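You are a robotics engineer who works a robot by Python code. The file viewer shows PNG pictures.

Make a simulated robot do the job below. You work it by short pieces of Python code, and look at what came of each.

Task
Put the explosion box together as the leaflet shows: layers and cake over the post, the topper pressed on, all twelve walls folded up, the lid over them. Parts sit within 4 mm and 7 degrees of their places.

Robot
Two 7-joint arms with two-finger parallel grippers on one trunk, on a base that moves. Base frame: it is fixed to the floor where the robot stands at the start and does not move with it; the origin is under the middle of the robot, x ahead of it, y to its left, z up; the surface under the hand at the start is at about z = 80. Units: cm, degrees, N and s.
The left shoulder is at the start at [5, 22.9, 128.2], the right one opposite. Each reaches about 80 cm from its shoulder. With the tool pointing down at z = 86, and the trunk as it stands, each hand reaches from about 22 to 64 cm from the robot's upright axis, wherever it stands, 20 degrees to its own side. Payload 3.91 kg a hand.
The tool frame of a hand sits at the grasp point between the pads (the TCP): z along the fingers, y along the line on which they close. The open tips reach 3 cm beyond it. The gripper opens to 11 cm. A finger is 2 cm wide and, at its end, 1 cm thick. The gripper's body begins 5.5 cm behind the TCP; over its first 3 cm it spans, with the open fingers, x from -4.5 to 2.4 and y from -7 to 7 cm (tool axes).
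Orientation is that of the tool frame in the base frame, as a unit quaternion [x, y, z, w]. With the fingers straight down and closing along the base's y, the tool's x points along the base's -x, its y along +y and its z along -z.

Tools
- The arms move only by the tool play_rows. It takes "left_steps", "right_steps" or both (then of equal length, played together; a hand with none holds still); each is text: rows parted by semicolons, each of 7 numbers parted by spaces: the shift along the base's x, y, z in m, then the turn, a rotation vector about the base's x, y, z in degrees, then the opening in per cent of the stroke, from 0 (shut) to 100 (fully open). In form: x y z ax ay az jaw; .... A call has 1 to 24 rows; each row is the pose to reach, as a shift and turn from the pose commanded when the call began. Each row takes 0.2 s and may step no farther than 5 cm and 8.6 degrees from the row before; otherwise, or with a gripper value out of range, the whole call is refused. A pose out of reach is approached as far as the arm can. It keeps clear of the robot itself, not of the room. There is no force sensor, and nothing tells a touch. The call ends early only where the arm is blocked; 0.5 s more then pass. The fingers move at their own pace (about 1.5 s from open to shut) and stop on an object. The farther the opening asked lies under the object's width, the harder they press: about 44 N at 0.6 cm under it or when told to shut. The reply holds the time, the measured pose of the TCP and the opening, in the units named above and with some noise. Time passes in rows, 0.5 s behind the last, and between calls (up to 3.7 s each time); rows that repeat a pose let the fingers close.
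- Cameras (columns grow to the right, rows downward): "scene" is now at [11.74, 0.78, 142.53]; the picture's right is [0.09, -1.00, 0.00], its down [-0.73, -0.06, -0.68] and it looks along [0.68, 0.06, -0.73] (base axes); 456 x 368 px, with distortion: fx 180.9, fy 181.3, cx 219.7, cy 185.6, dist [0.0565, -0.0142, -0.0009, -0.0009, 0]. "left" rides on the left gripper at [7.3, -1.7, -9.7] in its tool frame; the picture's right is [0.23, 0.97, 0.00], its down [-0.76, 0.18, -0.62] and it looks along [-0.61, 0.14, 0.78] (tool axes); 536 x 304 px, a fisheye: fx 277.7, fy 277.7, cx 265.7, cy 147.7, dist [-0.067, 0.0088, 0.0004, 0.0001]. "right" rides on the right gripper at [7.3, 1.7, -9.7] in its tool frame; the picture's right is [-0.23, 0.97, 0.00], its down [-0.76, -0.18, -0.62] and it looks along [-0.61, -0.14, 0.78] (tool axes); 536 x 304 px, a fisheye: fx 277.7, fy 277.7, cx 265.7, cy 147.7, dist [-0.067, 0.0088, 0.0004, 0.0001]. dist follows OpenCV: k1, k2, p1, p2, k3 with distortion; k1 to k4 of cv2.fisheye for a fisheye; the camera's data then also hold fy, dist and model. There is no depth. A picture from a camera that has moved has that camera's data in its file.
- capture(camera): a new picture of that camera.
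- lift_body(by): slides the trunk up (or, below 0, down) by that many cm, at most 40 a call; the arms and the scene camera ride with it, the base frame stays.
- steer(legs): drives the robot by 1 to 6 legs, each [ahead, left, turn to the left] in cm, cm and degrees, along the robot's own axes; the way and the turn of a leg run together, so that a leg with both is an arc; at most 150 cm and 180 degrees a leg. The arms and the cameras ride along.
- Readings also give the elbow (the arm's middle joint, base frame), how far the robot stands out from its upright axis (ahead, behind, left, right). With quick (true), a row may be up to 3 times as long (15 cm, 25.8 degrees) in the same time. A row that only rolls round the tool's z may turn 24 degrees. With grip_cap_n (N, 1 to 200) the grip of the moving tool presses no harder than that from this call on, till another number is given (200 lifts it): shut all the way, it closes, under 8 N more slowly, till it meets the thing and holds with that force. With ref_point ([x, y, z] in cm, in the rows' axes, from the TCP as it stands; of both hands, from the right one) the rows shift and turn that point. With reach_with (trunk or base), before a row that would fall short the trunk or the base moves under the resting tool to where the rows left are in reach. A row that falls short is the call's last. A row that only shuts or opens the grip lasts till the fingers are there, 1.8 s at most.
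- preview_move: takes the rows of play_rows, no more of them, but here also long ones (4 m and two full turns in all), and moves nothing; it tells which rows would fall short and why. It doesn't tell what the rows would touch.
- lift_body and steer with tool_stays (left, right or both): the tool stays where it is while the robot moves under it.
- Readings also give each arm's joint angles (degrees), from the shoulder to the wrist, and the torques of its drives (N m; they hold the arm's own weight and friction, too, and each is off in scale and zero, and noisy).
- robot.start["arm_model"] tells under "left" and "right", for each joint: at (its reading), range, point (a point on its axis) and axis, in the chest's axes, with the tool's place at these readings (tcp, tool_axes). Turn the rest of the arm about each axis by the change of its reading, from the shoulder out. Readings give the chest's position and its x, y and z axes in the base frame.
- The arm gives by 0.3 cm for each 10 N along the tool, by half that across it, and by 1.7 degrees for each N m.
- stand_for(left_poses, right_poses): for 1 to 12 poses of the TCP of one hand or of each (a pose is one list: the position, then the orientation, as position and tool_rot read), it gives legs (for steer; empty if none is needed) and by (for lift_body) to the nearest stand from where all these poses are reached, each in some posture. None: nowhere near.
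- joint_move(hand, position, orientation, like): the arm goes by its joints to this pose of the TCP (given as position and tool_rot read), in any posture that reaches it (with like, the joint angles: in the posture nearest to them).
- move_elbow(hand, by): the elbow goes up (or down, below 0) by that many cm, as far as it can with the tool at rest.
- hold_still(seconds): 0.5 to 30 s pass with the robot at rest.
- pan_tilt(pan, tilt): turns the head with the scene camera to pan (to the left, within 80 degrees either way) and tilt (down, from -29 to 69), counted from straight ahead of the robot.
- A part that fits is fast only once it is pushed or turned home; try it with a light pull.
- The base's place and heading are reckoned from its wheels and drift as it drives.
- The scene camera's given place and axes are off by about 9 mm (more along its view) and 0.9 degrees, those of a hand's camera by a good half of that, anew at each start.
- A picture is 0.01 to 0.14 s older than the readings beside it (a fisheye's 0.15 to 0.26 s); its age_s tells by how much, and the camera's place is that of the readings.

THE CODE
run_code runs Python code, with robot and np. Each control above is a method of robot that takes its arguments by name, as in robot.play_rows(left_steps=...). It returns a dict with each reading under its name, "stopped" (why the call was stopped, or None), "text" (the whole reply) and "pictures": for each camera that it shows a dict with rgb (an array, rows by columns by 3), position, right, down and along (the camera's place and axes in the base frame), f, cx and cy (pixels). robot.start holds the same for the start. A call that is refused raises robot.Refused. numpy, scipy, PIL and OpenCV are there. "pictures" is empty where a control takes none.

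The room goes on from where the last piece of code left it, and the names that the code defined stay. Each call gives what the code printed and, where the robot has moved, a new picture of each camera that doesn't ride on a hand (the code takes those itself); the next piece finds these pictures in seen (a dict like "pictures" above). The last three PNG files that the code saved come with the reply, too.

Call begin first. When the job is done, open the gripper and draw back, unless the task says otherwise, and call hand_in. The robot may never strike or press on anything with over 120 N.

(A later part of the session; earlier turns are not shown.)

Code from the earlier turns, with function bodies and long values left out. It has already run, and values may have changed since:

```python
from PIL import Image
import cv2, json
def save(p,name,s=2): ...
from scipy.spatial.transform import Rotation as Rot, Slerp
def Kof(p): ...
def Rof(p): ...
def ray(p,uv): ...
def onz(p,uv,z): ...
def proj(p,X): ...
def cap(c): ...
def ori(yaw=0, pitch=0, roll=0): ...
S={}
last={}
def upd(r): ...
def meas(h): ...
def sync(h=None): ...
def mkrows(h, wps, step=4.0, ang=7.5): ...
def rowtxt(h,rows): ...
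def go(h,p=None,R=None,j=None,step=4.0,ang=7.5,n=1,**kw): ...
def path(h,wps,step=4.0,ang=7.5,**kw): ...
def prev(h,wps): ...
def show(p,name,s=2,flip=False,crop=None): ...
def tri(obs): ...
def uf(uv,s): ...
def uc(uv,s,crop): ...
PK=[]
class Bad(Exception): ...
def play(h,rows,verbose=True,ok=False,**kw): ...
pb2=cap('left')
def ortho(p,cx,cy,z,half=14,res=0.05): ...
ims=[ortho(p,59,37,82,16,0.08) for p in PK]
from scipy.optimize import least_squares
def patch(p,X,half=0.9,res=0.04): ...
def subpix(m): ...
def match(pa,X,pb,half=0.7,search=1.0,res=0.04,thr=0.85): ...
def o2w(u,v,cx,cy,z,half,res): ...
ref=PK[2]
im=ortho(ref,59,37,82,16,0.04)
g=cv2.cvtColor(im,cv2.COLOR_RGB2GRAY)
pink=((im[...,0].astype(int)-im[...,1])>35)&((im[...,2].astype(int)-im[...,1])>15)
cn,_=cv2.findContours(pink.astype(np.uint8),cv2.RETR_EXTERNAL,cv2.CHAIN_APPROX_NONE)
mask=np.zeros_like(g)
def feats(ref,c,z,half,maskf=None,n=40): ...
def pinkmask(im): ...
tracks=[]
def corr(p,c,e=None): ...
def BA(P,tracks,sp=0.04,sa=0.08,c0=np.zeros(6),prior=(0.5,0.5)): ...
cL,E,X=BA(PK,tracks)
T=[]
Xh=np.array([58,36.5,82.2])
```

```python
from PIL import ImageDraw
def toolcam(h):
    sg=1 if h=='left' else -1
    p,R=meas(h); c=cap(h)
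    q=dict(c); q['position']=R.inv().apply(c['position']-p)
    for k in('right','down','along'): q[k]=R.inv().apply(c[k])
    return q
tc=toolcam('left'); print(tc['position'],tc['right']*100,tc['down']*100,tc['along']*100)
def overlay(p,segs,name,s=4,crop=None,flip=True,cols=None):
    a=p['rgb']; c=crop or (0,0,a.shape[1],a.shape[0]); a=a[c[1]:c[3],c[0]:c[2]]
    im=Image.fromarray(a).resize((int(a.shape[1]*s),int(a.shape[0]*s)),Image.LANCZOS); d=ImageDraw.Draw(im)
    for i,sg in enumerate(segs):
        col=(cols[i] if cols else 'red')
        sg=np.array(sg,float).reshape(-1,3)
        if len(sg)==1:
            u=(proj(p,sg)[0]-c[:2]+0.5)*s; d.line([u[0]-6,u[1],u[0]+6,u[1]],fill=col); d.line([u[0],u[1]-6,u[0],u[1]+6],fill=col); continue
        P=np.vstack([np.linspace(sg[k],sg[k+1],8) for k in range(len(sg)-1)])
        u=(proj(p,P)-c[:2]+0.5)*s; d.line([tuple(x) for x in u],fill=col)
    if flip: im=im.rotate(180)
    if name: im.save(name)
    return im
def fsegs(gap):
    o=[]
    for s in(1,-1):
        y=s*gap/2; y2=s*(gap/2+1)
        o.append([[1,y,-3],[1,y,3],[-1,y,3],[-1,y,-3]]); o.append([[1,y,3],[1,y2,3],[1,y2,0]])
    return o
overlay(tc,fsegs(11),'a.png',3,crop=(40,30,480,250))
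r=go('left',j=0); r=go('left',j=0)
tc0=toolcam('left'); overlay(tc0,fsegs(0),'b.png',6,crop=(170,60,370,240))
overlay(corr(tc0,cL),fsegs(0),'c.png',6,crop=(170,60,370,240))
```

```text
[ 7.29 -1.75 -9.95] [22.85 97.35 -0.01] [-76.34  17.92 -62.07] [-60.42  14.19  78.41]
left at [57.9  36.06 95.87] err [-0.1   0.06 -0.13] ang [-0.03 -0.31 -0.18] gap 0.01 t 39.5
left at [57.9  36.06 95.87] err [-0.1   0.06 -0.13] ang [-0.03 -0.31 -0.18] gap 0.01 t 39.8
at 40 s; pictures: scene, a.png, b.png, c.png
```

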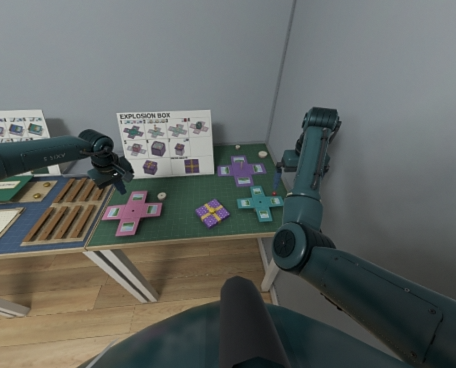

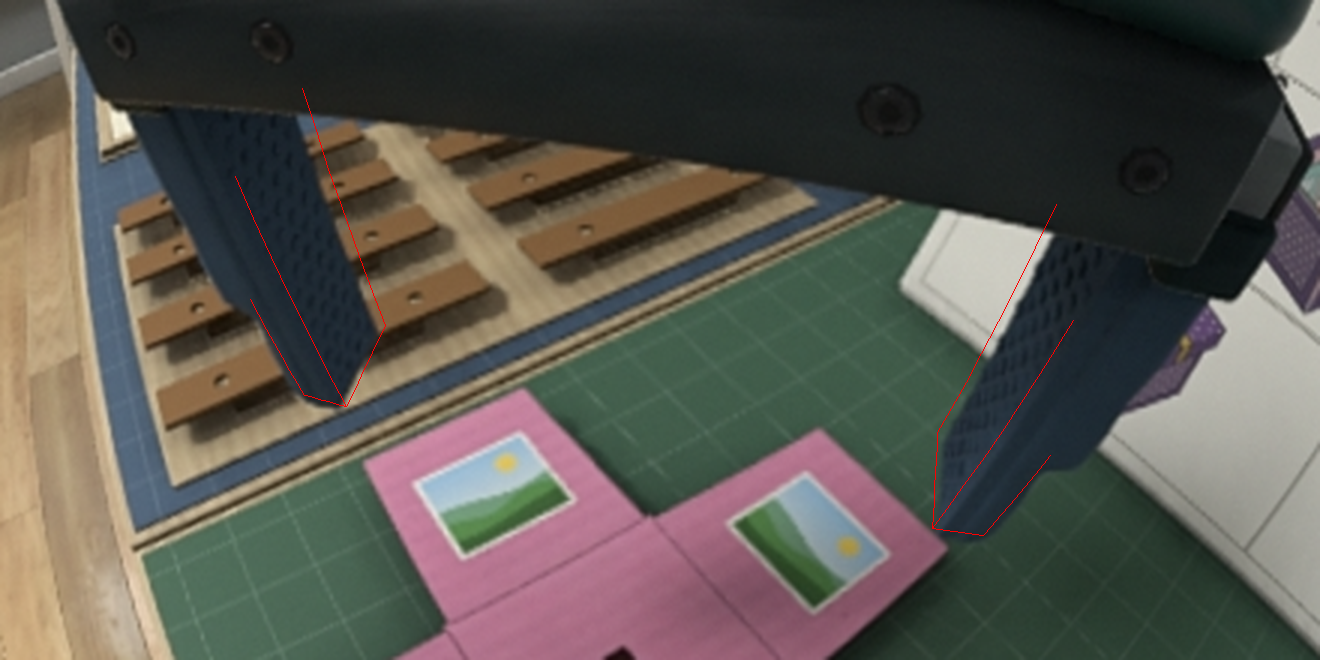

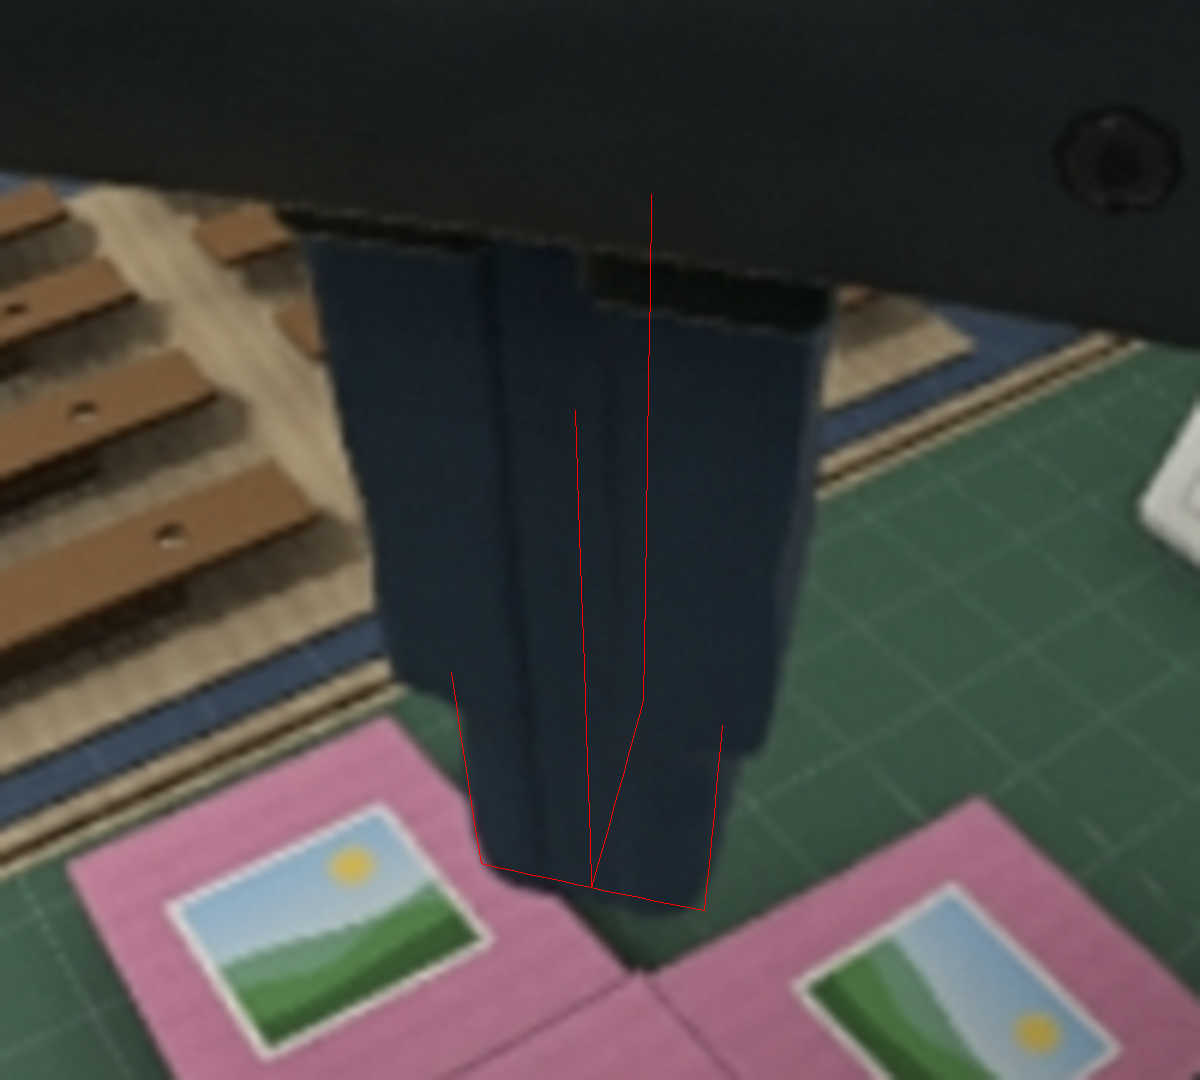

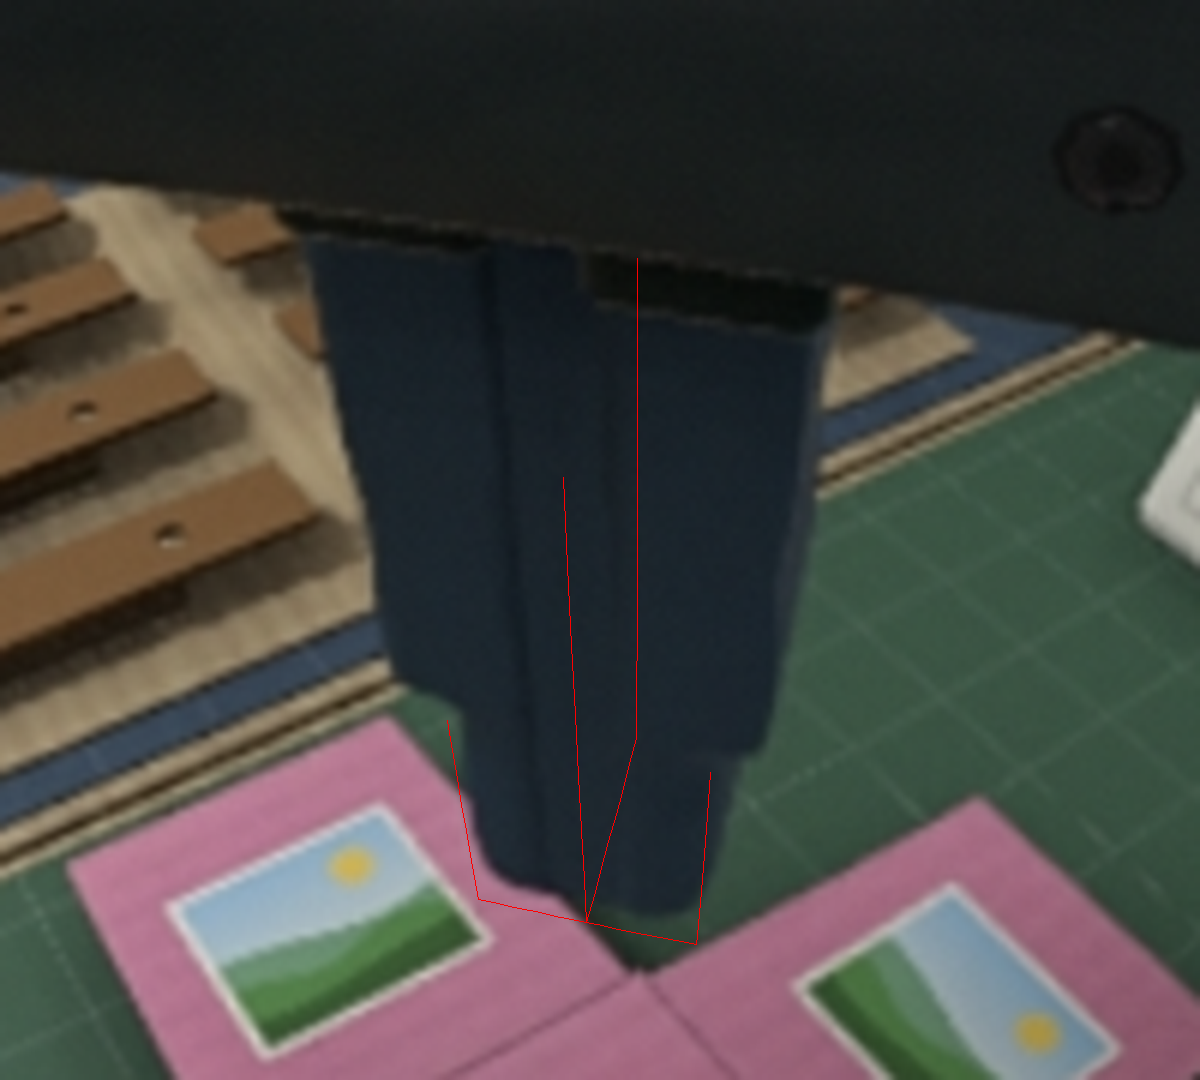

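```python
def snap(h,wait=0.5):
    if wait: upd(robot.hold_still(seconds=wait))
    p=cap(h); p['cmd']=(S[h]['p'].copy(),S[h]['R']); p['meas']=meas(h); p['q']=np.array(last[h+'_joint angles']); p['chest']=np.array(last['chest position']); p['gap']=last[h+'_finger_gap']
    return p
go('left',j=100)
PC=[]
for pos,R in [([58,36,94],ori(45,0)),([55,36,94],ori(0,0)),([51,36,92],ori(0,20)),([56,30,92],ori(60,20)),([58,33,94],ori(90,0)),([58,30,91],ori(90,25)),([62,33,94],ori(135,5)),([62,36,94],ori(180,0)),([60,40,93],ori(225,5)),([58,40,94],ori(270,0)),([62,36,100],ori(180,-10)),([57,34,102],ori(80,-10))]:
    go('left',pos,R,verbose=False); PC.append(snap('left'))
for p in PC:
    pm,Rm=p['meas']; pc,Rc=p['cmd']
    print(Rm.inv().apply(p['position']-pm),Rc.inv().apply(p['position']-pc),Rm.inv().apply(p['along'])*100,Rc.inv().apply(p['along'])*100,p['chest'])
```

```text
left at [57.9  36.06 95.87] err [-0.1   0.06 -0.13] ang [-0.03 -0.31 -0.18] gap 10.97 t 41.6
[ 7.41 -1.73 -9.71] [ 7.39 -1.48 -9.81] [-60.64  14.29  78.22] [-60.5   13.42  78.48] [ -0.01  -0.01 128.12]
[ 7.27 -1.81 -9.78] [ 7.39 -1.58 -9.7 ] [-60.69  14.26  78.18] [-60.72  13.51  78.29] [ -0.02   0.09 128.25]
[ 7.28 -1.69 -9.71] [ 7.4  -1.61 -9.67] [-60.81  14.48  78.05] [-60.6   13.92  78.32] [ -0.02   0.09 128.25]
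[ 7.38 -1.78 -9.92] [ 7.24 -1.58 -9.73] [-60.65  14.03  78.26] [-60.25  13.74  78.62] [ -0.02   0.09 128.23]
[ 7.34 -1.67 -9.53] [ 7.2  -1.65 -9.53] [-60.56  14.24  78.29] [-60.6   13.85  78.33] [ -0.01   0.08 128.23]
[ 7.36 -1.69 -9.83] [ 7.37 -1.64 -9.7 ] [-60.53  14.03  78.35] [-60.46  13.62  78.47] [ -0.02   0.1  128.23]
[ 7.4  -1.7  -9.59] [ 7.17 -1.53 -9.61] [-60.65  14.25  78.22] [-60.51  13.55  78.45] [ -0.02   0.09 128.23]
[ 7.24 -1.52 -9.75] [ 7.31 -1.55 -9.64] [-60.53  14.1   78.34] [-60.35  13.75  78.54] [ -0.02   0.09 128.23]
[ 7.42 -1.61 -9.64] [ 7.07 -1.63 -9.81] [-60.65  14.05  78.26] [-60.13  13.46  78.76] [ -0.11   0.03 128.28]
[ 7.24 -1.73 -9.72] [ 7.39 -1.72 -9.67] [-60.59  14.29  78.26] [-60.56  13.61  78.4 ] [  0.09  -0.06 128.  ]
[ 7.25 -1.76 -9.75] [ 7.32 -1.78 -9.81] [-60.58  14.2   78.29] [-60.61  13.7   78.36] [  0.09  -0.06 128.  ]
[ 7.26 -1.72 -9.68] [ 7.27 -1.59 -9.69] [-60.56  14.27  78.29] [-60.6   13.89  78.33] [  0.09  -0.06 128.  ]
at 70 s; pictures: scene
```

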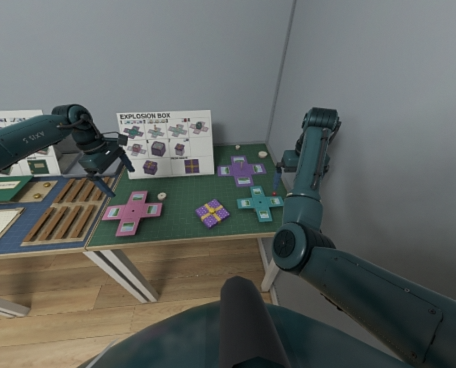

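```python
def mktracks(P,refs,c,z,half,maskf,n=20,minv=4,**kw):
    tracks=[]
    for ri in refs:
        for X in feats(P[ri],c,z,half,maskf,n):
            if any(np.linalg.norm(X-t[0])<0.6 for t in tracks): continue
            t={ri:proj(P[ri],X)[0]}
            for k,pp in enumerate(P):
                if k==ri: continue
                uv=match(P[ri],X,pp,**kw)
                if uv is not None: t[k]=uv
            if len(t)>=minv: tracks.append((X,t))
    print(len(tracks),[sum(k in t for _,t in tracks) for k in range(len(P))])
    return tracks
trC=mktracks(PC,[3,0,7,9],(59,37),82.2,16,pinkmask,25)
cL,E,X=BA(PC,trC,sp=0.08,sa=0.2)
print(E); print(np.percentile(X[:,2],[10,50,90]))
def fromtool(p,key,tcam):
    pp,R=p[key]; q=dict(p); q['position']=pp+R.apply(tcam['position'])
    for k in('right','down','along'): q[k]=R.apply(tcam[k])
    return q
tcN=dict(tc); tcN['position']=np.array([7.3,-1.7,-9.7])
for k in('right','down','along'): tcN[k]=np.mean([p['meas'][1].inv().apply(p[k]) for p in PC],0)
c2,E2,X2=BA([fromtool(p,'cmd',tcN) for p in PC],trC,sp=0.08,sa=0.2)
print(E2)
```

```text
43 [30, 38, 34, 39, 35, 36, 40, 34, 38, 37, 39, 37]
c [-0.18  0.18  0.02  0.03  0.39  0.19] sd [0.08 0.11 0.21 0.08 0.23 0.23] med res px 0.08101145964263168
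[[-0.05 -0.01 -0.04  0.01 -0.12 -0.14]
 [-0.01  0.01 -0.07  0.07  0.1  -0.03]
 [ 0.02 -0.01  0.04 -0.03  0.04 -0.06]
 [-0.02 -0.   -0.11 -0.05 -0.05  0.07]
 [ 0.02  0.03  0.15  0.01  0.08  0.07]
 [-0.01  0.01 -0.03  0.   -0.01  0.09]
 [ 0.06  0.    0.1   0.03  0.   -0.06]
 [ 0.02  0.14 -0.01  0.    0.08 -0.03]
 [ 0.   -0.01  0.01 -0.05  0.05  0.03]
 [ 0.01 -0.06  0.01  0.04 -0.01  0.04]
 [-0.02 -0.03 -0.02 -0.06 -0.04 -0.04]
 [-0.02  0.    0.03 -0.05  0.    0.02]]
[81.92 81.97 82.09]
c [-0.09  0.2   0.11  0.23 -0.03  0.29] sd [0.08 0.12 0.22 0.08 0.23 0.23] med res px 0.08193390208611362
[[-0.15 -0.06  0.05 -0.05 -0.26 -0.03]
 [-0.01 -0.   -0.05 -0.04 -0.    0.08]
 [ 0.03  0.    0.01  0.01  0.02  0.05]
 [-0.01  0.04 -0.06 -0.15  0.05  0.06]
 [ 0.06  0.09 -0.01  0.05  0.22 -0.07]
 [ 0.03 -0.08 -0.05 -0.05  0.05 -0.06]
 [-0.04  0.    0.03  0.05  0.01 -0.06]
 [ 0.08  0.05 -0.06  0.04  0.01  0.25]
 [-0.03 -0.17  0.09 -0.   -0.03 -0.18]
 [ 0.01 -0.02 -0.01  0.01 -0.01 -0.08]
 [ 0.01  0.03  0.07 -0.01  0.   -0.  ]
 [-0.04  0.02  0.    0.02  0.06  0.06]]
at 70 s; pictures: none, as the robot has not moved
```

```python
def greenmask(im):
    a=im.astype(int); g=(a[...,1]-a[...,0]>10)&(a[...,1]<130)&(a[...,1]-a[...,2]>5)
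    g=cv2.morphologyEx(g.astype(np.uint8)*255,cv2.MORPH_CLOSE,np.ones((7,7),np.uint8))
    return cv2.erode(g,np.ones((61,61),np.uint8))
PCc=[corr(p,cL,e) for p,e in zip(PC,E)]
# mat height by plane sweep
def sweep(P,c,zs,half=3):
    out=[]
    for z in zs:
        ims=[cv2.cvtColor(ortho(p,c[0],c[1],z,half,0.05),cv2.COLOR_RGB2GRAY).astype(float) for p in P]
        ims=[i-cv2.GaussianBlur(i,(0,0),4) for i in ims]; ims=[np.clip(i,-8,8) for i in ims]; ims=[i/(i.std()+1e-6) for i in ims]
        out.append(np.mean(ims,0).var())
    return np.array(out)
zs=np.arange(79,81.1,0.1)
for c in [(70,44),(67,31),(50,27),(50,44),(73,37),(58,21)]:
    s=sweep(PCc,c,zs,2); print(c,zs[np.argmax(s)],s.max(),np.median(s))
def grid(im,cx,cy,half,res,step=2):
    I=Image.fromarray(im); d=ImageDraw.Draw(I); n=im.shape[0]
    for x in np.arange(np.ceil((cx-half)/step)*step,cx+half,step):
        v=(cx+half-x)/res-0.5; d.line([0,v,8,v],fill='yellow'); d.text((10,v-5),'%g'%x,fill='yellow')
    for y in np.arange(np.ceil((cy-half)/step)*step,cy+half,step):
        u=(cy+half-y)/res-0.5; d.line([u,0,u,8],fill='yellow'); d.text((u-5,10),'%g'%y,fill='yellow')
    return I
ims=np.array([ortho(p,58,36.5,82,12,0.02) for p in PCc]).astype(float); ims[ims.sum(3)==0]=np.nan
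med=np.nan_to_num(np.nanmedian(ims,0)).astype(np.uint8)
grid(med,58,36.5,12,0.02).save('a.png')
```

```text
(70, 44) 79.89999999999995 0.16681578678380724 0.0710715277342645
(67, 31) 79.89999999999995 0.2782939764718717 0.16743649278760117
(50, 27) 79.89999999999995 0.18613090033908722 0.08549238981587619
(50, 44) 79.89999999999995 0.4367705323401047 0.09905012250896941
(73, 37) 79.89999999999995 0.1361327372751316 0.07851415344224569
(58, 21) 79.89999999999995 0.10517302565291459 0.0480650171183191
at 70 s; pictures: a.png
```

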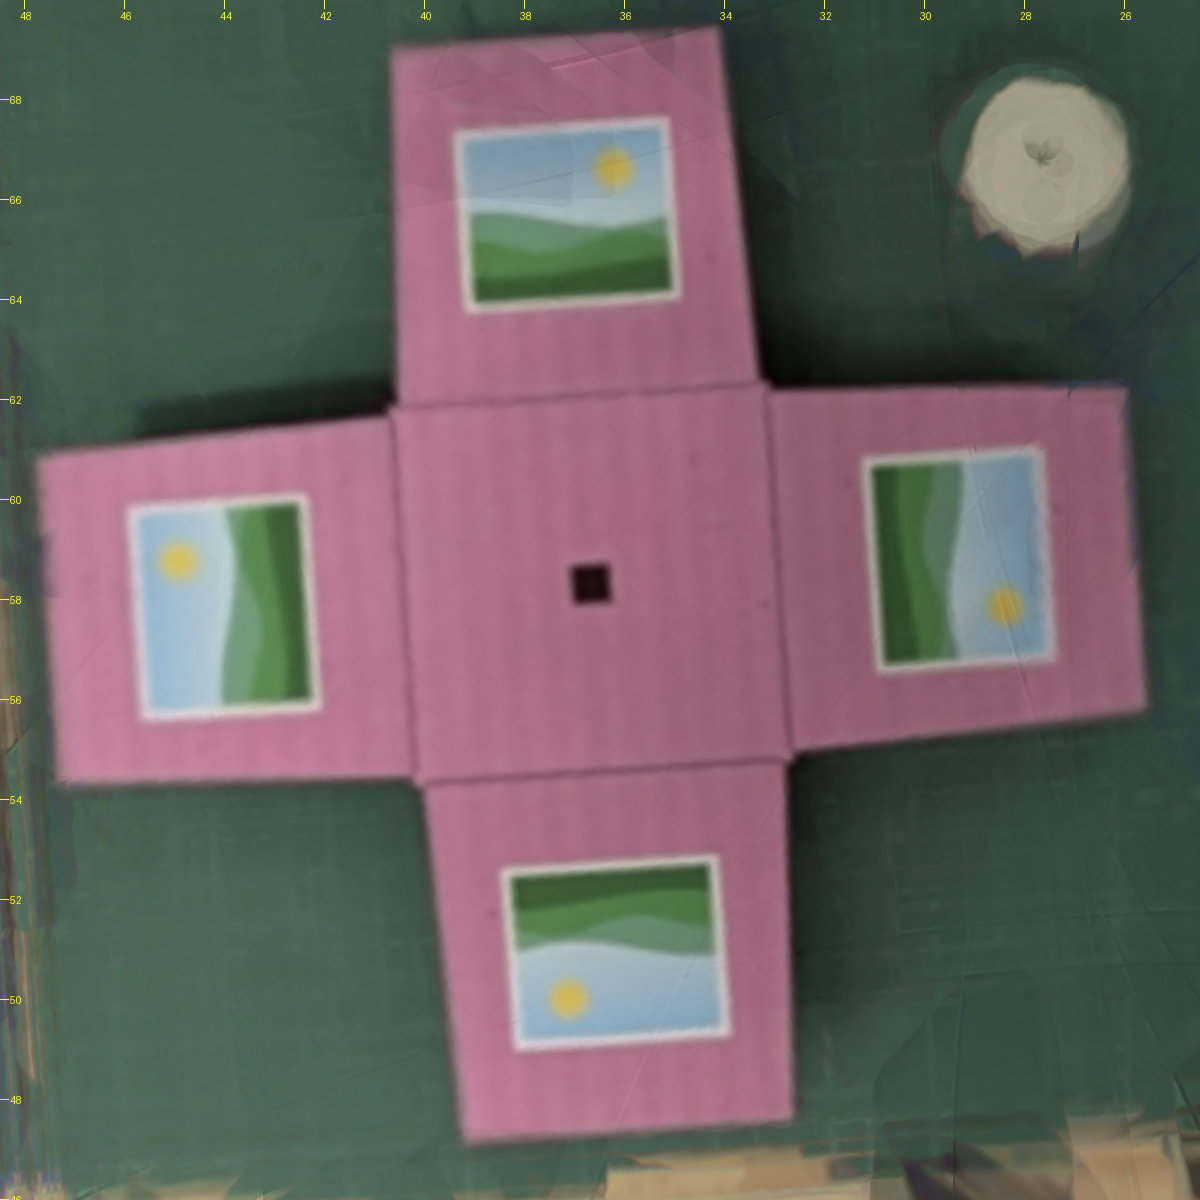

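```python
go('left',[50,25,108],ori(45,0))
r=upd(robot.steer(legs=[[0,18,0]])); print(r['text']); sync()
```

```text
left at [ 49.83  25.1  107.95] err [-0.17  0.1  -0.05] ang [-0.29 -0.49 -0.23] gap 10.97 t 71.0
time_s: 73.2
left_position: [49.73, 42.95, 107.97]
left_tool_rot: [-0.383, 0.924, -0.005, 0.002]
left_finger_gap: 10.97
left_joint angles: [83.6, 48.5, -83.9, 93.0, -94.0, 90.9, -90.7]
left_joint torques: [13.89, -0.92, 6.98, 0.58, 0.03, 0.27, 0.07]
left_elbow: [27.01, 62.61, 126.54]
right_position: [54.2, -4.9, 101.4]
right_tool_rot: [-0.001, 1.0, 0.0, 0.001]
right_finger_gap: 11.0
right_joint angles: [46.6, -19.1, 25.5, 78.1, -34.4, -114.4, -21.2]
right_joint torques: [13.92, -0.64, -2.61, 3.77, 0.12, -0.07, -0.05]
right_elbow: [27.75, 4.37, 109.36]
trunk travel left (down, up): [-50.6, -0.3]
robot x, y, heading: [-0.12, 17.95, 0.2]
stands out: [58.7, 29.5, 51.3, 29.7]
chest position: [-0.16, 17.73, 128.52]
chest axes: [[1.0, 0.002, 0.0], [-0.002, 1.0, 0.0006], [0.0, -0.0006, 1.0]]
head pan, tilt: [0.0, 44.9]
at 73 s; pictures: scene
```

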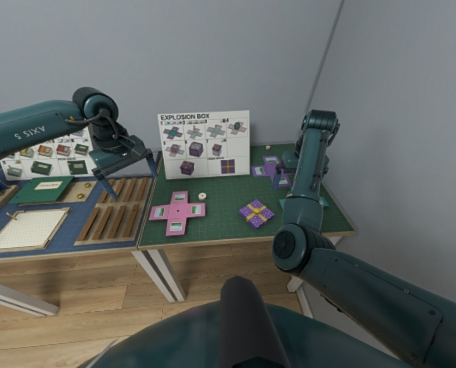

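```python
AM=robot.start['arm_model']
def fk(h,q):
    m=AM[h]; dq=np.radians(np.array(q)-m['at']); R=np.eye(3); t=np.zeros(3); pts=[]
    for i in range(7):
        pt=np.array(m['point'][i]); ax=np.array(m['axis'][i]); ax=ax/np.linalg.norm(ax)
        pts.append(R@pt+t)
        Ri=Rot.from_rotvec(ax*dq[i]).as_matrix(); t=t+R@(pt-Ri@pt); R=R@Ri
    return R@np.array(m['tcp'])+t, R@np.array(m['tool_axes']).T, np.array(pts)
def chest():
    return np.array(last['chest position']),np.array(last['chest axes']).T
def ik(h,p,R,q0,ch=None,margin=3,w=0.003):
    c,C=ch or chest(); pl=C.T@(np.array(p,float)-c); Rl=C.T@R.as_matrix(); rg=np.array(AM[h]['range']); q0=np.array(q0,float)
    def f(q):
        a,B,_=fk(h,q); return np.r_[a-pl,np.degrees(Rot.from_matrix(B@Rl.T).as_rotvec())*0.5,w*(q-q0)]
    s=least_squares(f,np.clip(q0,rg[:,0]+margin+.1,rg[:,1]-margin-.1),bounds=(rg[:,0]+margin,rg[:,1]-margin),max_nfev=60)
    pts=fk(h,s.x)[2]@C.T+c
    return s.x,np.linalg.norm(s.fun[:6]),pts
def stand(x,y,hd,z=128.2): return np.array([x,y,z]),Rot.from_euler('z',hd,degrees=True).as_matrix()
a,B,pts=fk('left',last['left_joint angles']); c,C=chest(); print(C@a+c,last['left_position'],pts@C.T+c)
a,B,pts=fk('right',last['right_joint angles']); print(C@a+c,last['right_position'])
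tests={'pink':([52.5,36.3,84],ori(3.7)),'teal':([57,-17,84],ori(4)),'boxnear':([79,-12.5,83.2],ori(4)),'boxc':([87,-12,86],ori(4)),'boxfar':([97,-11,83.2],ori(4)),'boxfar20':([97,-11,83.2],ori(4,20)),'boxR':([87.5,-22,83.2],ori(94)),'small':([109,-11,83],ori(-15,35)),'big':([101.5,-25.6,83],ori(-25,35))}
for st in [stand(27,0,-45),stand(27,-4,-45),stand(29,0,-30),stand(27,0,-45,118),stand(27,0,-60)]:
    print(st[0],np.degrees(np.arctan2(st[1][1,0],st[1][0,0])))
    for n,(p,R) in tests.items():
        q,e,pts=ik('left',p,R,[80,40,-90,70,-90,80,-60],st); print('  ',n,round(e,1),q.round(0),pts[3])
```

```text
[ 49.7   42.97 107.94] [49.73, 42.95, 107.97] [[  4.81  34.2  128.53]
 [  4.79  40.64 128.53]
 [ 10.9   47.62 127.85]
 [ 26.67  62.58 126.3 ]
 [ 34.95  57.33 126.41]
 [ 49.6   43.14 126.94]
 [ 49.63  43.09 121.44]]
[ 54.13  -4.79 101.39] [54.2, -4.9, 101.4]
[ 27.    0.  128.2] -45.00000000000001
   pink 4.4 [  50.  116. -144.  120. -161.   13.  -81.] [ 59.25  40.26 135.  ]
   teal 0.0 [  61.   30. -105.  105. -124.   70.  -46.] [ 73.52   5.48 114.22]
   boxnear 0.0 [  65.   46. -102.   83. -106.   59.  -88.] [ 76.11  12.84 118.13]
   boxc 0.0 [  67.   46.  -97.   69.  -97.   63. -105.] [ 76.4   12.39 119.03]
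   boxfar 0.2 [  63.   22.  -87.    9.  -87.   64. -146.] [ 72.35   1.01 115.05]
   boxfar20 0.0 [  67.   38. -104.   50. -110.   49. -103.] [ 75.68   8.76 117.65]
   boxR 0.0 [ 65.  21. -93.  34. -94.  64. -26.] [ 72.19   0.23 115.47]
   small 2.0 [  60.   24.  -92.    8.  -93.   26. -158.] [ 72.14   2.5  113.5 ]
   big 2.2 [  62.   11.  -98.    8. -100.   27. -149.] [ 68.69  -3.7  113.54]
[ 27.   -4.  128.2] -45.00000000000001
   pink 4.8 [  47.  117. -144.  115. -161.    6.  -81.] [ 59.26  36.07 135.68]
   teal 0.0 [  59.   36. -106.  112. -128.   70.  -45.] [ 74.22   4.95 114.23]
   boxnear 0.0 [  64.   52. -103.   88. -107.   57.  -88.] [ 76.16  12.3  118.95]
   boxc 0.0 [  67.   52.  -98.   75.  -98.   61. -105.] [ 76.46  11.94 119.82]
   boxfar 0.0 [  62.   36.  -89.   30.  -88.   63. -137.] [ 74.88   4.08 115.9 ]
   boxfar20 0.0 [  67.   45. -105.   58. -112.   48. -101.] [ 76.23   8.44 118.5 ]
   boxR 0.0 [ 64.  31. -93.  49. -96.  63. -21.] [ 74.33   1.22 116.04]
   small 0.8 [  58.   27.  -88.    8.  -90.   26. -165.] [ 72.69   0.34 113.31]
   big 0.3 [  61.   14.  -97.    9.  -98.   27. -154.] [ 69.62  -6.08 113.25]
[ 29.    0.  128.2] -29.999999999999996
   pink 0.5 [  60.  109. -144.  123. -161.   25.  -89.] [ 52.22  47.33 131.28]
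   teal 0.0 [  63.   12. -107.   95. -120.   71.  -54.] [ 70.43   7.76 113.53]
   boxnear 0.0 [  67.   24. -102.   70. -104.   63.  -94.] [ 73.18  13.44 116.24]
   boxc 0.0 [  69.   21.  -97.   53.  -97.   66. -112.] [ 73.33  11.8  117.28]
   boxfar 3.2 [  66.    5.  -91.    8.  -90.   63. -143.] [ 69.72   3.83 115.54]
   boxfar20 0.0 [  66.   10. -103.   24. -105.   50. -119.] [ 70.71   6.2  115.22]
   boxR 2.1 [ 65.  -8. -95.   8. -92.  64. -39.] [ 65.61  -1.81 115.37]
   small 5.1 [  63.    8.  -98.    8. -100.   26. -152.] [ 69.78   5.56 114.01]
   big 6.0 [  65.   -5. -119.    8.  -89.   26. -146.] [ 66.31  -0.11 114.15]
[ 27   0 118] -45.00000000000001
   pink 0.0 [  45.  139. -139.  132. -147.   11. -108.] [ 49.92  39.81 132.75]
   teal 0.0 [  72.   34. -100.  118. -114.   80.  -43.] [ 75.69   5.74 109.16]
   boxnear 0.0 [  74.   53.  -98.   96. -102.   71.  -86.] [ 77.11  15.74 112.34]
   boxc 0.0 [  77.   53.  -94.   81.  -96.   74. -102.] [ 77.32  15.23 113.28]
   boxfar 0.0 [  74.   41.  -91.   46.  -91.   73. -127.] [ 76.83   9.47 111.03]
   boxfar20 0.0 [  78.   48. -102.   68. -111.   61. -101.] [ 77.35  12.88 112.82]
   boxR 0.0 [ 75.  32. -92.  56. -95.  74. -16.] [ 75.74   4.37 110.61]
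   small 0.0 [  73.   40. -101.   37. -106.   37. -137.] [ 76.57   8.75 110.3 ]
   big 0.0 [  75.   24. -104.   35. -109.   39. -132.] [ 74.27   0.76 109.96]
[ 27.    0.  128.2] -59.99999999999999
   pink 0.0 [  -1.   76. -139.  109.  -59.  -59. -149.] [ 74.24  23.39 119.29]
   teal 0.0 [  56.   47. -104.  116. -130.   68.  -36.] [ 77.04   1.8  115.21]
   boxnear 0.0 [  62.   67. -104.   95. -108.   52.  -80.] [ 79.38  10.78 121.23]
   boxc 0.0 [  64.   69. -100.   83.  -96.   55.  -99.] [ 79.51  11.44 122.28]
   boxfar 0.0 [  56.   58.  -90.   49.  -84.   57. -127.] [ 78.75   6.71 118.24]
   boxfar20 0.0 [  63.   63. -106.   68. -114.   45.  -92.] [ 79.43   8.48 120.64]
   boxR 0.0 [ 62.  50. -94.  61. -94.  59. -13.] [ 78.14   1.94 117.8 ]
   small 0.0 [  56.   53. -101.   35. -101.   22. -130.] [ 78.02   4.54 116.57]
   big 0.0 [  64.   41. -109.   39. -114.   27. -116.] [ 76.61  -2.29 116.7 ]
at 73 s; pictures: none, as the robot has not moved
```

```python
c,C=chest()
for q in ([-5,6,0,25,0,0,0],[0,5,0,20,0,0,90],[-10,6,0,30,0,-20,0]):
    a,B,pts=fk('right',q); print(q,C@a+c,'elbow',(pts@C.T+c)[3],'axes',(C@B).T.round(1).tolist())
r=go('right',[40,-5,101],j=0); print(last['right_elbow'],last['stands out'],last['right_joint angles'])
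```

```text
[-5, 6, 0, 25, 0, 0, 0] [ 19.11 -13.04  51.13] elbow [ 4.2  -8.38 97.62] axes [[-0.9, -0.0, -0.3], [-0.0, 1.0, -0.1], [0.3, -0.1, -0.9]]
[0, 5, 0, 20, 0, 0, 90] [ 21.78 -11.84  51.07] elbow [ 6.89 -7.84 97.62] axes [[-0.0, 1.0, -0.1], [0.9, 0.0, 0.3], [0.3, -0.1, -0.9]]
[-10, 6, 0, 30, 0, -20, 0] [  9.94 -13.11  50.16] elbow [ 1.51 -8.39 97.79] axes [[-1.0, -0.0, 0.0], [-0.0, 1.0, -0.1], [0.0, -0.1, -1.0]]
!! None err [13.61  0.28  0.45] [0. 0. 0.]
time_s: 75.0
left_position: [49.72, 43.19, 107.87]
left_tool_rot: [-0.383, 0.924, -0.005, 0.002]
left_finger_gap: 10.97
left_joint angles: [83.6, 48.5, -83.9, 93.0, -94.0, 91.0, -90.7]
left_joint torques: [13.72, -0.34, 7.31, 0.5, 0.11, 0.23, 0.02]
left_elbow: [26.71, 62.84, 126.08]
right_position: [53.61, -4.72, 101.45]
right_tool_rot: [-0.001, 1.0, 0.0, 0.001]
right_finger_gap: 0.01
right_joint angles: [45.8, -19.3, 25.2, 79.5, -34.5, -114.9, -21.7]
right_joint torques: [13.68, -1.11, -2.53, 3.87, 0.08, 0.0, -0.04]
right_elbow: [27.31, 4.27, 109.08]
right hand out of reach, approached as far
Traceback (most recent call last):
  File "code20", line 5, in <module>
    r=go('right',[40,-5,101],j=0); print(last['right_elbow'],last['stands out'],last['right_joint angles'])
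  File "code3", line 46, in go
    return play(h,mkrows(h,[(p,R,j,n)],step,ang),**kw)
  File "code10", line 7, in play
    if r.get('bad') and not ok: raise Bad()
                                ^^^^^^^^^^^
Bad
at 75 s; pictures: scene
```

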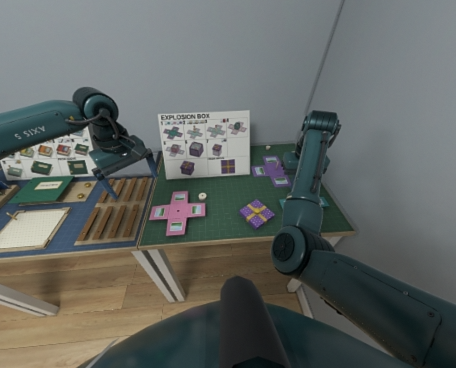

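```python
r=go('right',[58,-7,110],ori(0,55)); print(last['right_elbow'],last['stands out'],last['right_joint angles'])
r=go('right',[48,-9,104],ori(0,65)); print(last['right_elbow'],last['stands out'],last['right_joint angles'])
r=go('right',[36,-11,94],ori(0,60)); print(last['right_elbow'],last['stands out'],last['right_joint angles'])
```

```text
right at [ 57.97  -7.1  110.02] err [-0.03 -0.1   0.02] ang [-0.05  0.23  0.1 ] gap 0.01 t 76.9
[20.21, -0.35, 101.88] [61.1, 29.5, 51.3, 30.7] [26.2, -9.4, 11.0, 109.7, -3.0, -79.7, -13.7]
right at [ 47.88  -9.13 103.99] err [-0.12 -0.13 -0.01] ang [ 0.06  0.07 -0.1 ] gap 0.01 t 78.3
[4.8, -3.75, 97.34] [55.6, 29.5, 51.3, 32.5] [-3.6, -3.1, 10.1, 127.0, 9.5, -59.0, -11.4]
right at [ 35.82 -11.25  93.95] err [-0.18 -0.25 -0.05] ang [ 0.06 -0.   -0.1 ] gap 0.01 t 79.7
[-9.9, -5.53, 101.5] [55.6, 29.5, 51.3, 34.8] [-32.2, -0.4, 13.8, 129.6, 21.7, -39.5, -16.7]
at 80 s; pictures: scene
```

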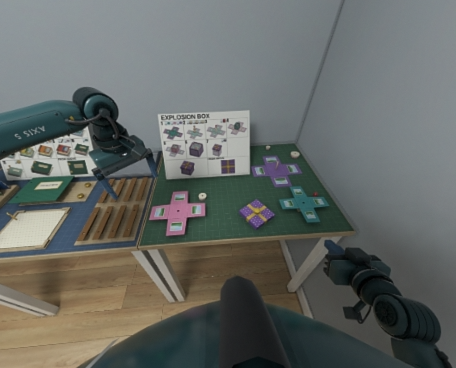

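```python
r=go('right',[22,-11,74],ori(0,25)); print(last['right_elbow'],last['stands out'],last['right_joint angles'])
r=go('right',[6,-11,58],ori(0,0)); print(last['right_elbow'],last['stands out'],last['right_joint angles'])
r=robot.stand_for(left_poses=[[109,-11,83,*ori(-15,30).as_quat()],[97,-11,83.2,*ori(4).as_quat()],[87.5,-22,83.2,*ori(94).as_quat()]]); print(r['text'])
```

```text
right at [ 22.06 -11.23  73.86] err [ 0.06 -0.23 -0.14] ang [-0.11  0.04 -0.02] gap 0.01 t 81.5
[-13.03, -4.68, 103.24] [55.6, 29.5, 51.3, 34.6] [-38.2, -2.0, 12.8, 108.3, 14.3, -46.5, -17.4]
right at [  5.99 -11.22  58.28] err [-0.01 -0.22  0.28] ang [-0.    0.23  0.11] gap 0.01 t 83.1
[-10.83, -5.13, 101.47] [55.6, 29.5, 51.3, 34.6] [-33.4, -0.7, 12.9, 72.1, 10.0, -39.9, -18.8]
legs: [[30.0, -15.0, 0.0], [0.0, 0.0, -90.0]]
by: -40.0
at 83 s; pictures: scene
```

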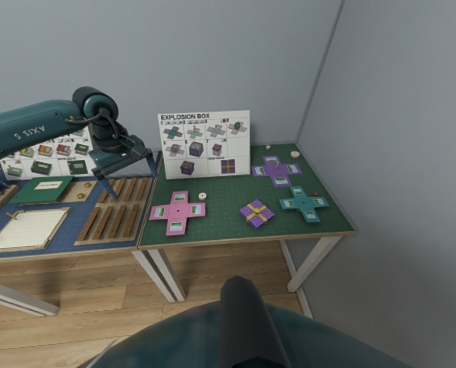

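```python
def base(): return np.array(last['robot x, y, heading'],float)
def carry(b0,b1):
    # move the commanded poses along with the base
    pass
def goto(x,y,hd,verbose=True):
    b=base(); legs=[]
    if abs(hd-b[2])>0.7: legs.append([0,0,float(hd-b[2])])
    d=Rot.from_euler('z',-(hd if legs else b[2]),degrees=True).apply([x-b[0],y-b[1],0])
    if np.hypot(d[0],d[1])>0.3: legs.append([float(d[0]),float(d[1]),0])
    t0=last['time_s']; r=upd(robot.steer(legs=legs)); sync()
    print('base',base(),'dt',round(last['time_s']-t0,1),r['stopped'],last['stands out'],last['chest position'])
    return r
go('left',[38,40,114],ori(20,0))
r=goto(14,6,-45); print(r['text'])
upd(robot.pan_tilt(pan=35,tilt=50))
```

```text
left at [ 37.89  39.77 113.92] err [-0.11 -0.23 -0.08] ang [-0.21 -0.15  0.04] gap 10.97 t 85.1
base [ 14.04   6.33 -45.5 ] dt 3.9 None [43.0, 29.5, 54.2, 34.6] [13.76, 5.84, 128.49]
time_s: 89.0
left_position: [56.03, -5.88, 113.8]
left_tool_rot: [0.222, 0.975, 0.001, -0.002]
left_finger_gap: 10.97
left_joint angles: [87.9, 57.0, -78.8, 121.2, -85.9, 98.6, -95.8]
left_joint torques: [10.77, -1.15, 6.48, -0.11, 0.07, 0.22, 0.04]
left_elbow: [64.15, 22.58, 128.29]
right_position: [-2.74, -18.63, 58.24]
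right_tool_rot: [0.388, 0.922, 0.0, -0.003]
right_finger_gap: 0.01
right_joint angles: [-33.3, -0.8, 12.9, 72.1, 9.8, -40.0, -18.7]
right_joint torques: [-3.54, 1.78, 1.08, 2.74, 0.13, -0.09, -0.08]
right_elbow: [-10.18, -2.42, 101.61]
trunk travel left (down, up): [-50.5, -0.2]
robot x, y, heading: [14.04, 6.33, -45.5]
stands out: [43.0, 29.5, 54.2, 34.6]
chest position: [13.76, 5.84, 128.49]
chest axes: [[0.6998, -0.7143, -0.0005], [0.7143, 0.6998, -0.0001], [0.0004, -0.0003, 1.0]]
head pan, tilt: [0.0, 44.9]
at 90 s; pictures: scene
```

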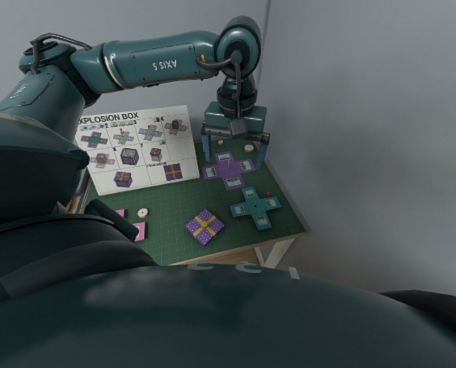

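```python
go('left',[60,0,110],ori(60,0))
go('left',[58,0,108],ori(170,20))
p1=snap('left'); show(p1,'a.png',2.5,True)
go('left',[56,14,104],ori(190,20))
p2=snap('left'); show(p2,'b.png',2.5,True)
```

```text
left at [ 60.24  -0.08 110.31] err [ 0.24 -0.08  0.31] ang [ 0.16 -0.04 -0.1 ] gap 10.97 t 93.8
left at [ 58.11  -0.08 108.24] err [ 0.11 -0.08  0.24] ang [ 0.19 -0.01 -0.17] gap 10.97 t 97.2
left at [ 56.    14.04 104.38] err [0.   0.04 0.38] ang [-0.27  0.21 -0.17] gap 10.97 t 99.0
at 99 s; pictures: scene, a.png, b.png
```

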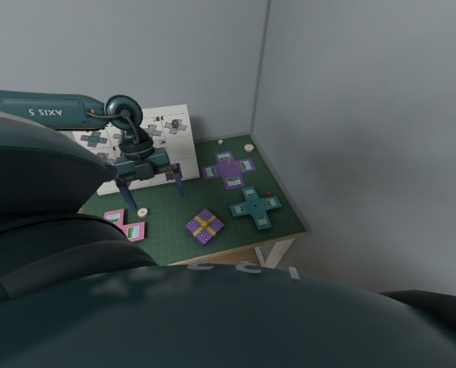

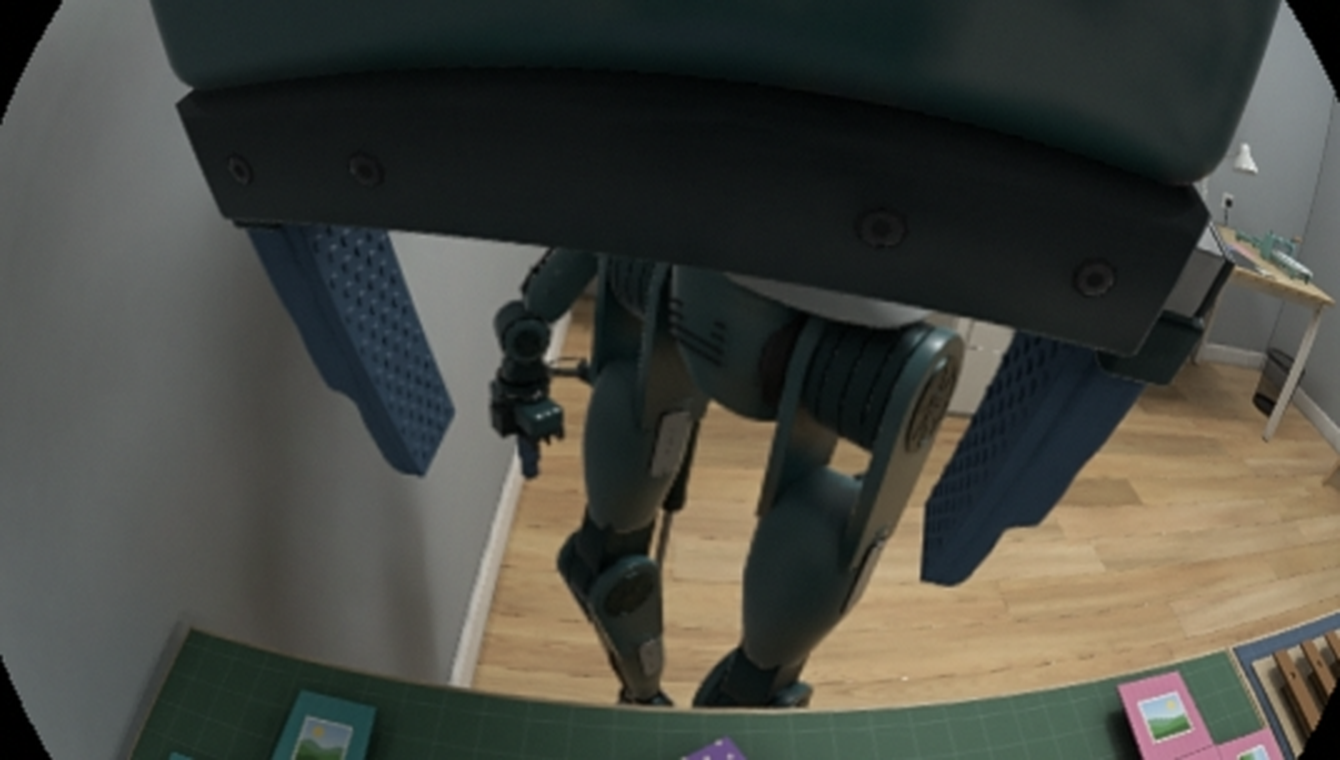

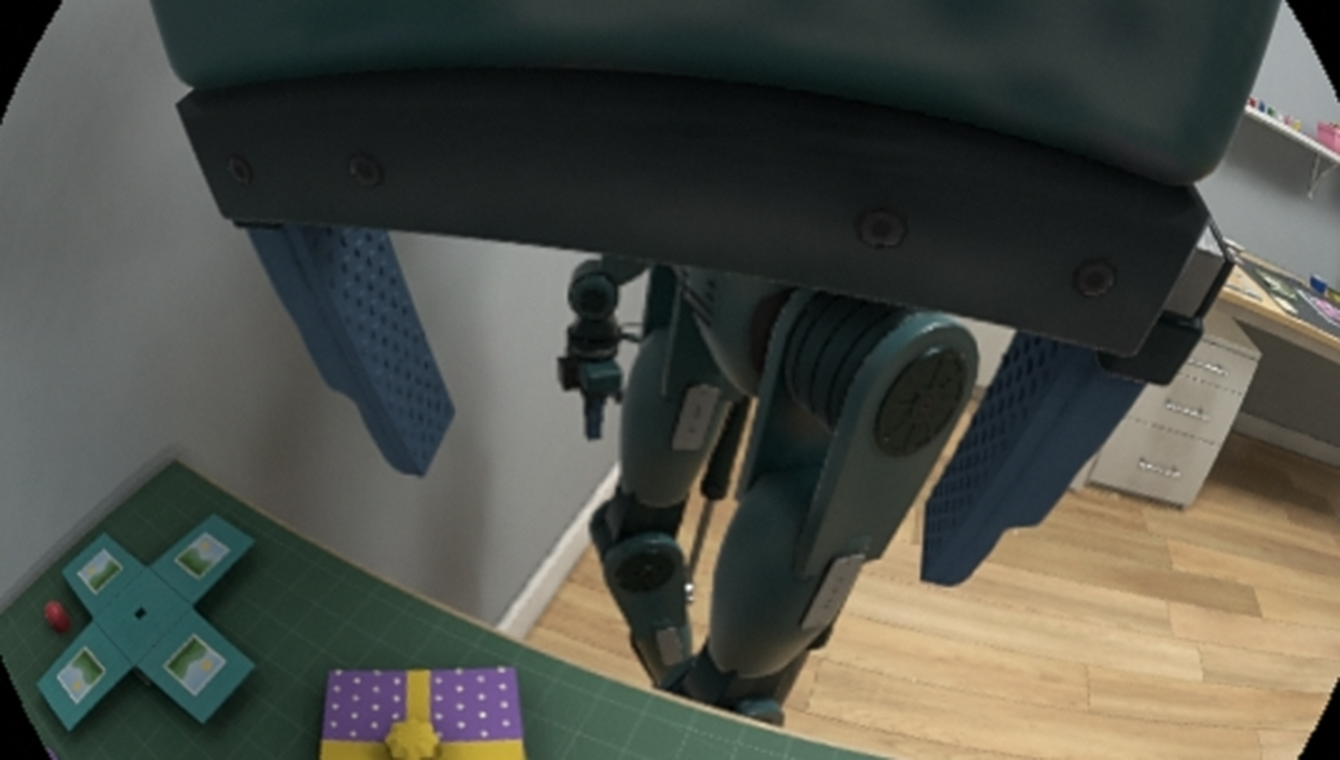

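```python
q1,q2=corr(p1,cL),corr(p2,cL)
b=base()
def inrob(X): return Rot.from_euler('z',-b[2],degrees=True).apply(X-np.array([b[0],b[1],0]))
for n,a,bb in [('hipdisc',(930,400),(920,402)),('plate top',(878,545),(848,556)),('plate bot',(848,605),(818,628)),('Rknee',(622,595),(642,573)),('Rplate',(676,412),(702,386))]:
    X,e=tri([(q1,uf(a,2.5)),(q2,uf(bb,2.5))]); print(n,X,e,inrob(X))
for q,uv in [(q1,(190,628)),(q1,(450,684)),(q1,(850,708)),(q1,(1228,648)),(q2,(178,460)),(q2,(520,641)),(q2,(800,738))]:
    print(onz(q,uf(uv,2.5),80))
print('wall/floor',onz(q1,uf((470,680),2.5),0),onz(q1,uf((520,520),2.5),0),onz(q2,uf((522,635),2.5),0))
```

```text
hipdisc [24.39 20.04 88.48] [0.25, 0.25] [-2.58 16.99 88.48]
plate top [27.57 18.25 76.  ] [0.01, 0.01] [ 0.92 18.   76.  ]
plate bot [27.04 17.86 67.05] [0.29, 0.29] [ 0.83 17.36 67.05]
Rknee [11.43 -4.35 48.6 ] [0.21, 0.21] [ 5.73 -9.34 48.6 ]
Rplate [10.5   0.35 76.26] [0.18, 0.18] [ 1.72 -6.72 76.26]
[[ 48.37 -32.05  80.  ]]
[[ 47.21 -11.89  80.  ]]
[[46.53 12.17 80.  ]]
[[45.29 47.87 80.  ]]
[[ 48.25 -31.36  80.  ]]
[[46.85  2.86 80.  ]]
[[46.41 18.81 80.  ]]
wall/floor [[ -2.86 -35.07   0.  ]] [[-51.05 -34.47   0.  ]] [[ -2.99 -35.28  -0.  ]]
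at 99 s; pictures: none, as the robot has not moved
```

```python
go('left',[60,4,112],ori(90,0))
go('left',[60,0,112],ori(10,0))
r=goto(20,2,-50)
r=goto(25,0,-50)
print(meas('left')[0],last['left_elbow'])
```

```text
left at [ 60.03   3.94 112.29] err [ 0.03 -0.06  0.29] ang [ 0.    0.   -0.32] gap 10.97 t 102.6
left at [ 60.04  -0.1  112.27] err [ 0.04 -0.1   0.27] ang [ 0.01 -0.11 -0.24] gap 10.97 t 105.3
base [ 19.86   1.69 -50.  ] dt 1.8 None [43.0, 29.5, 58.0, 34.6] [19.81, 1.58, 128.6]
base [ 21.12   1.12 -50.2 ] dt 2.7 stopped in leg 1: the robot was blocked (the scanner: something stands in the base's way); the commanded pose is now the measured one [42.9, 29.5, 58.0, 34.6] [20.84, 1.27, 128.6]
[ 66.55  -8.22 112.39] [71.13, 21.02, 127.48]
at 110 s; pictures: scene
```

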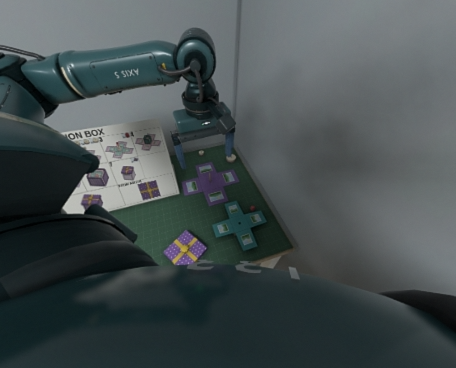

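```python
r=goto(20.5,5,-50.2)
r=goto(24,5,-50.2)
print(r['text'])
```

```text
base [ 20.32   5.08 -50.4 ] dt 1.2 None [42.9, 29.5, 58.0, 34.6] [20.2, 5.14, 128.55]
base [ 20.69   4.83 -50.1 ] dt 2.1 stopped in leg 1: the robot was blocked (the scanner: something stands in the base's way); the commanded pose is now the measured one [42.9, 29.5, 58.0, 34.6] [20.56, 5.17, 128.61]
time_s: 113.1
left_position: [66.22, -4.56, 112.19]
left_tool_rot: [-0.046, 0.999, -0.001, 0.001]
left_finger_gap: 10.97
left_joint angles: [83.3, 70.7, -76.7, 123.9, -88.1, 97.1, -71.4]
left_joint torques: [9.36, -0.41, 6.34, -0.08, 0.08, 0.21, 0.04]
left_elbow: [71.08, 24.97, 127.51]
right_position: [2.21, -18.25, 58.28]
right_tool_rot: [0.425, 0.905, 0.001, -0.002]
right_finger_gap: 0.01
right_joint angles: [-33.2, -0.8, 12.9, 71.9, 9.8, -39.9, -18.7]
right_joint torques: [-3.42, 1.34, 1.31, 3.08, 0.1, -0.1, -0.03]
right_elbow: [-3.45, -1.74, 101.61]
trunk travel left (down, up): [-50.6, -0.3]
robot x, y, heading: [20.69, 4.83, -50.1]
stands out: [42.9, 29.5, 58.0, 34.6]
chest position: [20.56, 5.17, 128.61]
chest axes: [[0.6403, -0.7682, 0.0], [0.7682, 0.6403, 0.0], [0.0, 0.0, 1.0]]
head pan, tilt: [35.0, 49.9]
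stopped in leg 1: the robot was blocked (the scanner: something stands in the base's way); the commanded pose is now the measured one
at 113 s; pictures: scene
```

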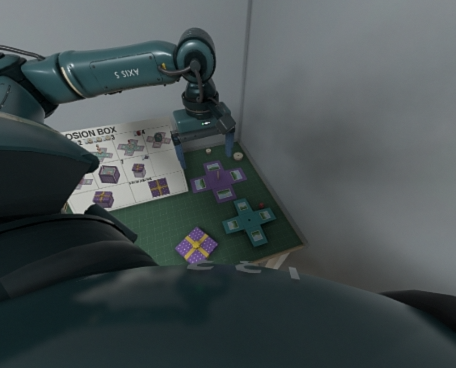

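```python
PP=[]
go('left',[80,-10,100],ori(0,10)); PP.append(snap('left')); print(last['left_elbow'],last['left_joint angles'])
go('left',[78,-11,93],ori(0,35)); PP.append(snap('left')); print(last['left_elbow'],last['left_joint angles'])
show(PP[0],'a.png',2.5,True); show(PP[1],'b.png',2.5,True)
```

```text
left at [ 80.18  -9.92 100.57] err [0.18 0.08 0.57] ang [0.23 0.02 0.02] gap 10.97 t 114.7
[71.79, 19.47, 123.83] [73.1, 59.4, -83.6, 93.4, -109.1, 81.6, -94.3]
left at [ 78.08 -10.84  93.52] err [0.08 0.16 0.52] ang [ 0.07 -0.02  0.14] gap 10.97 t 116.4
[71.35, 16.72, 120.19] [66.2, 52.9, -95.3, 100.7, -144.3, 80.1, -68.1]
at 117 s; pictures: scene, a.png, b.png
```

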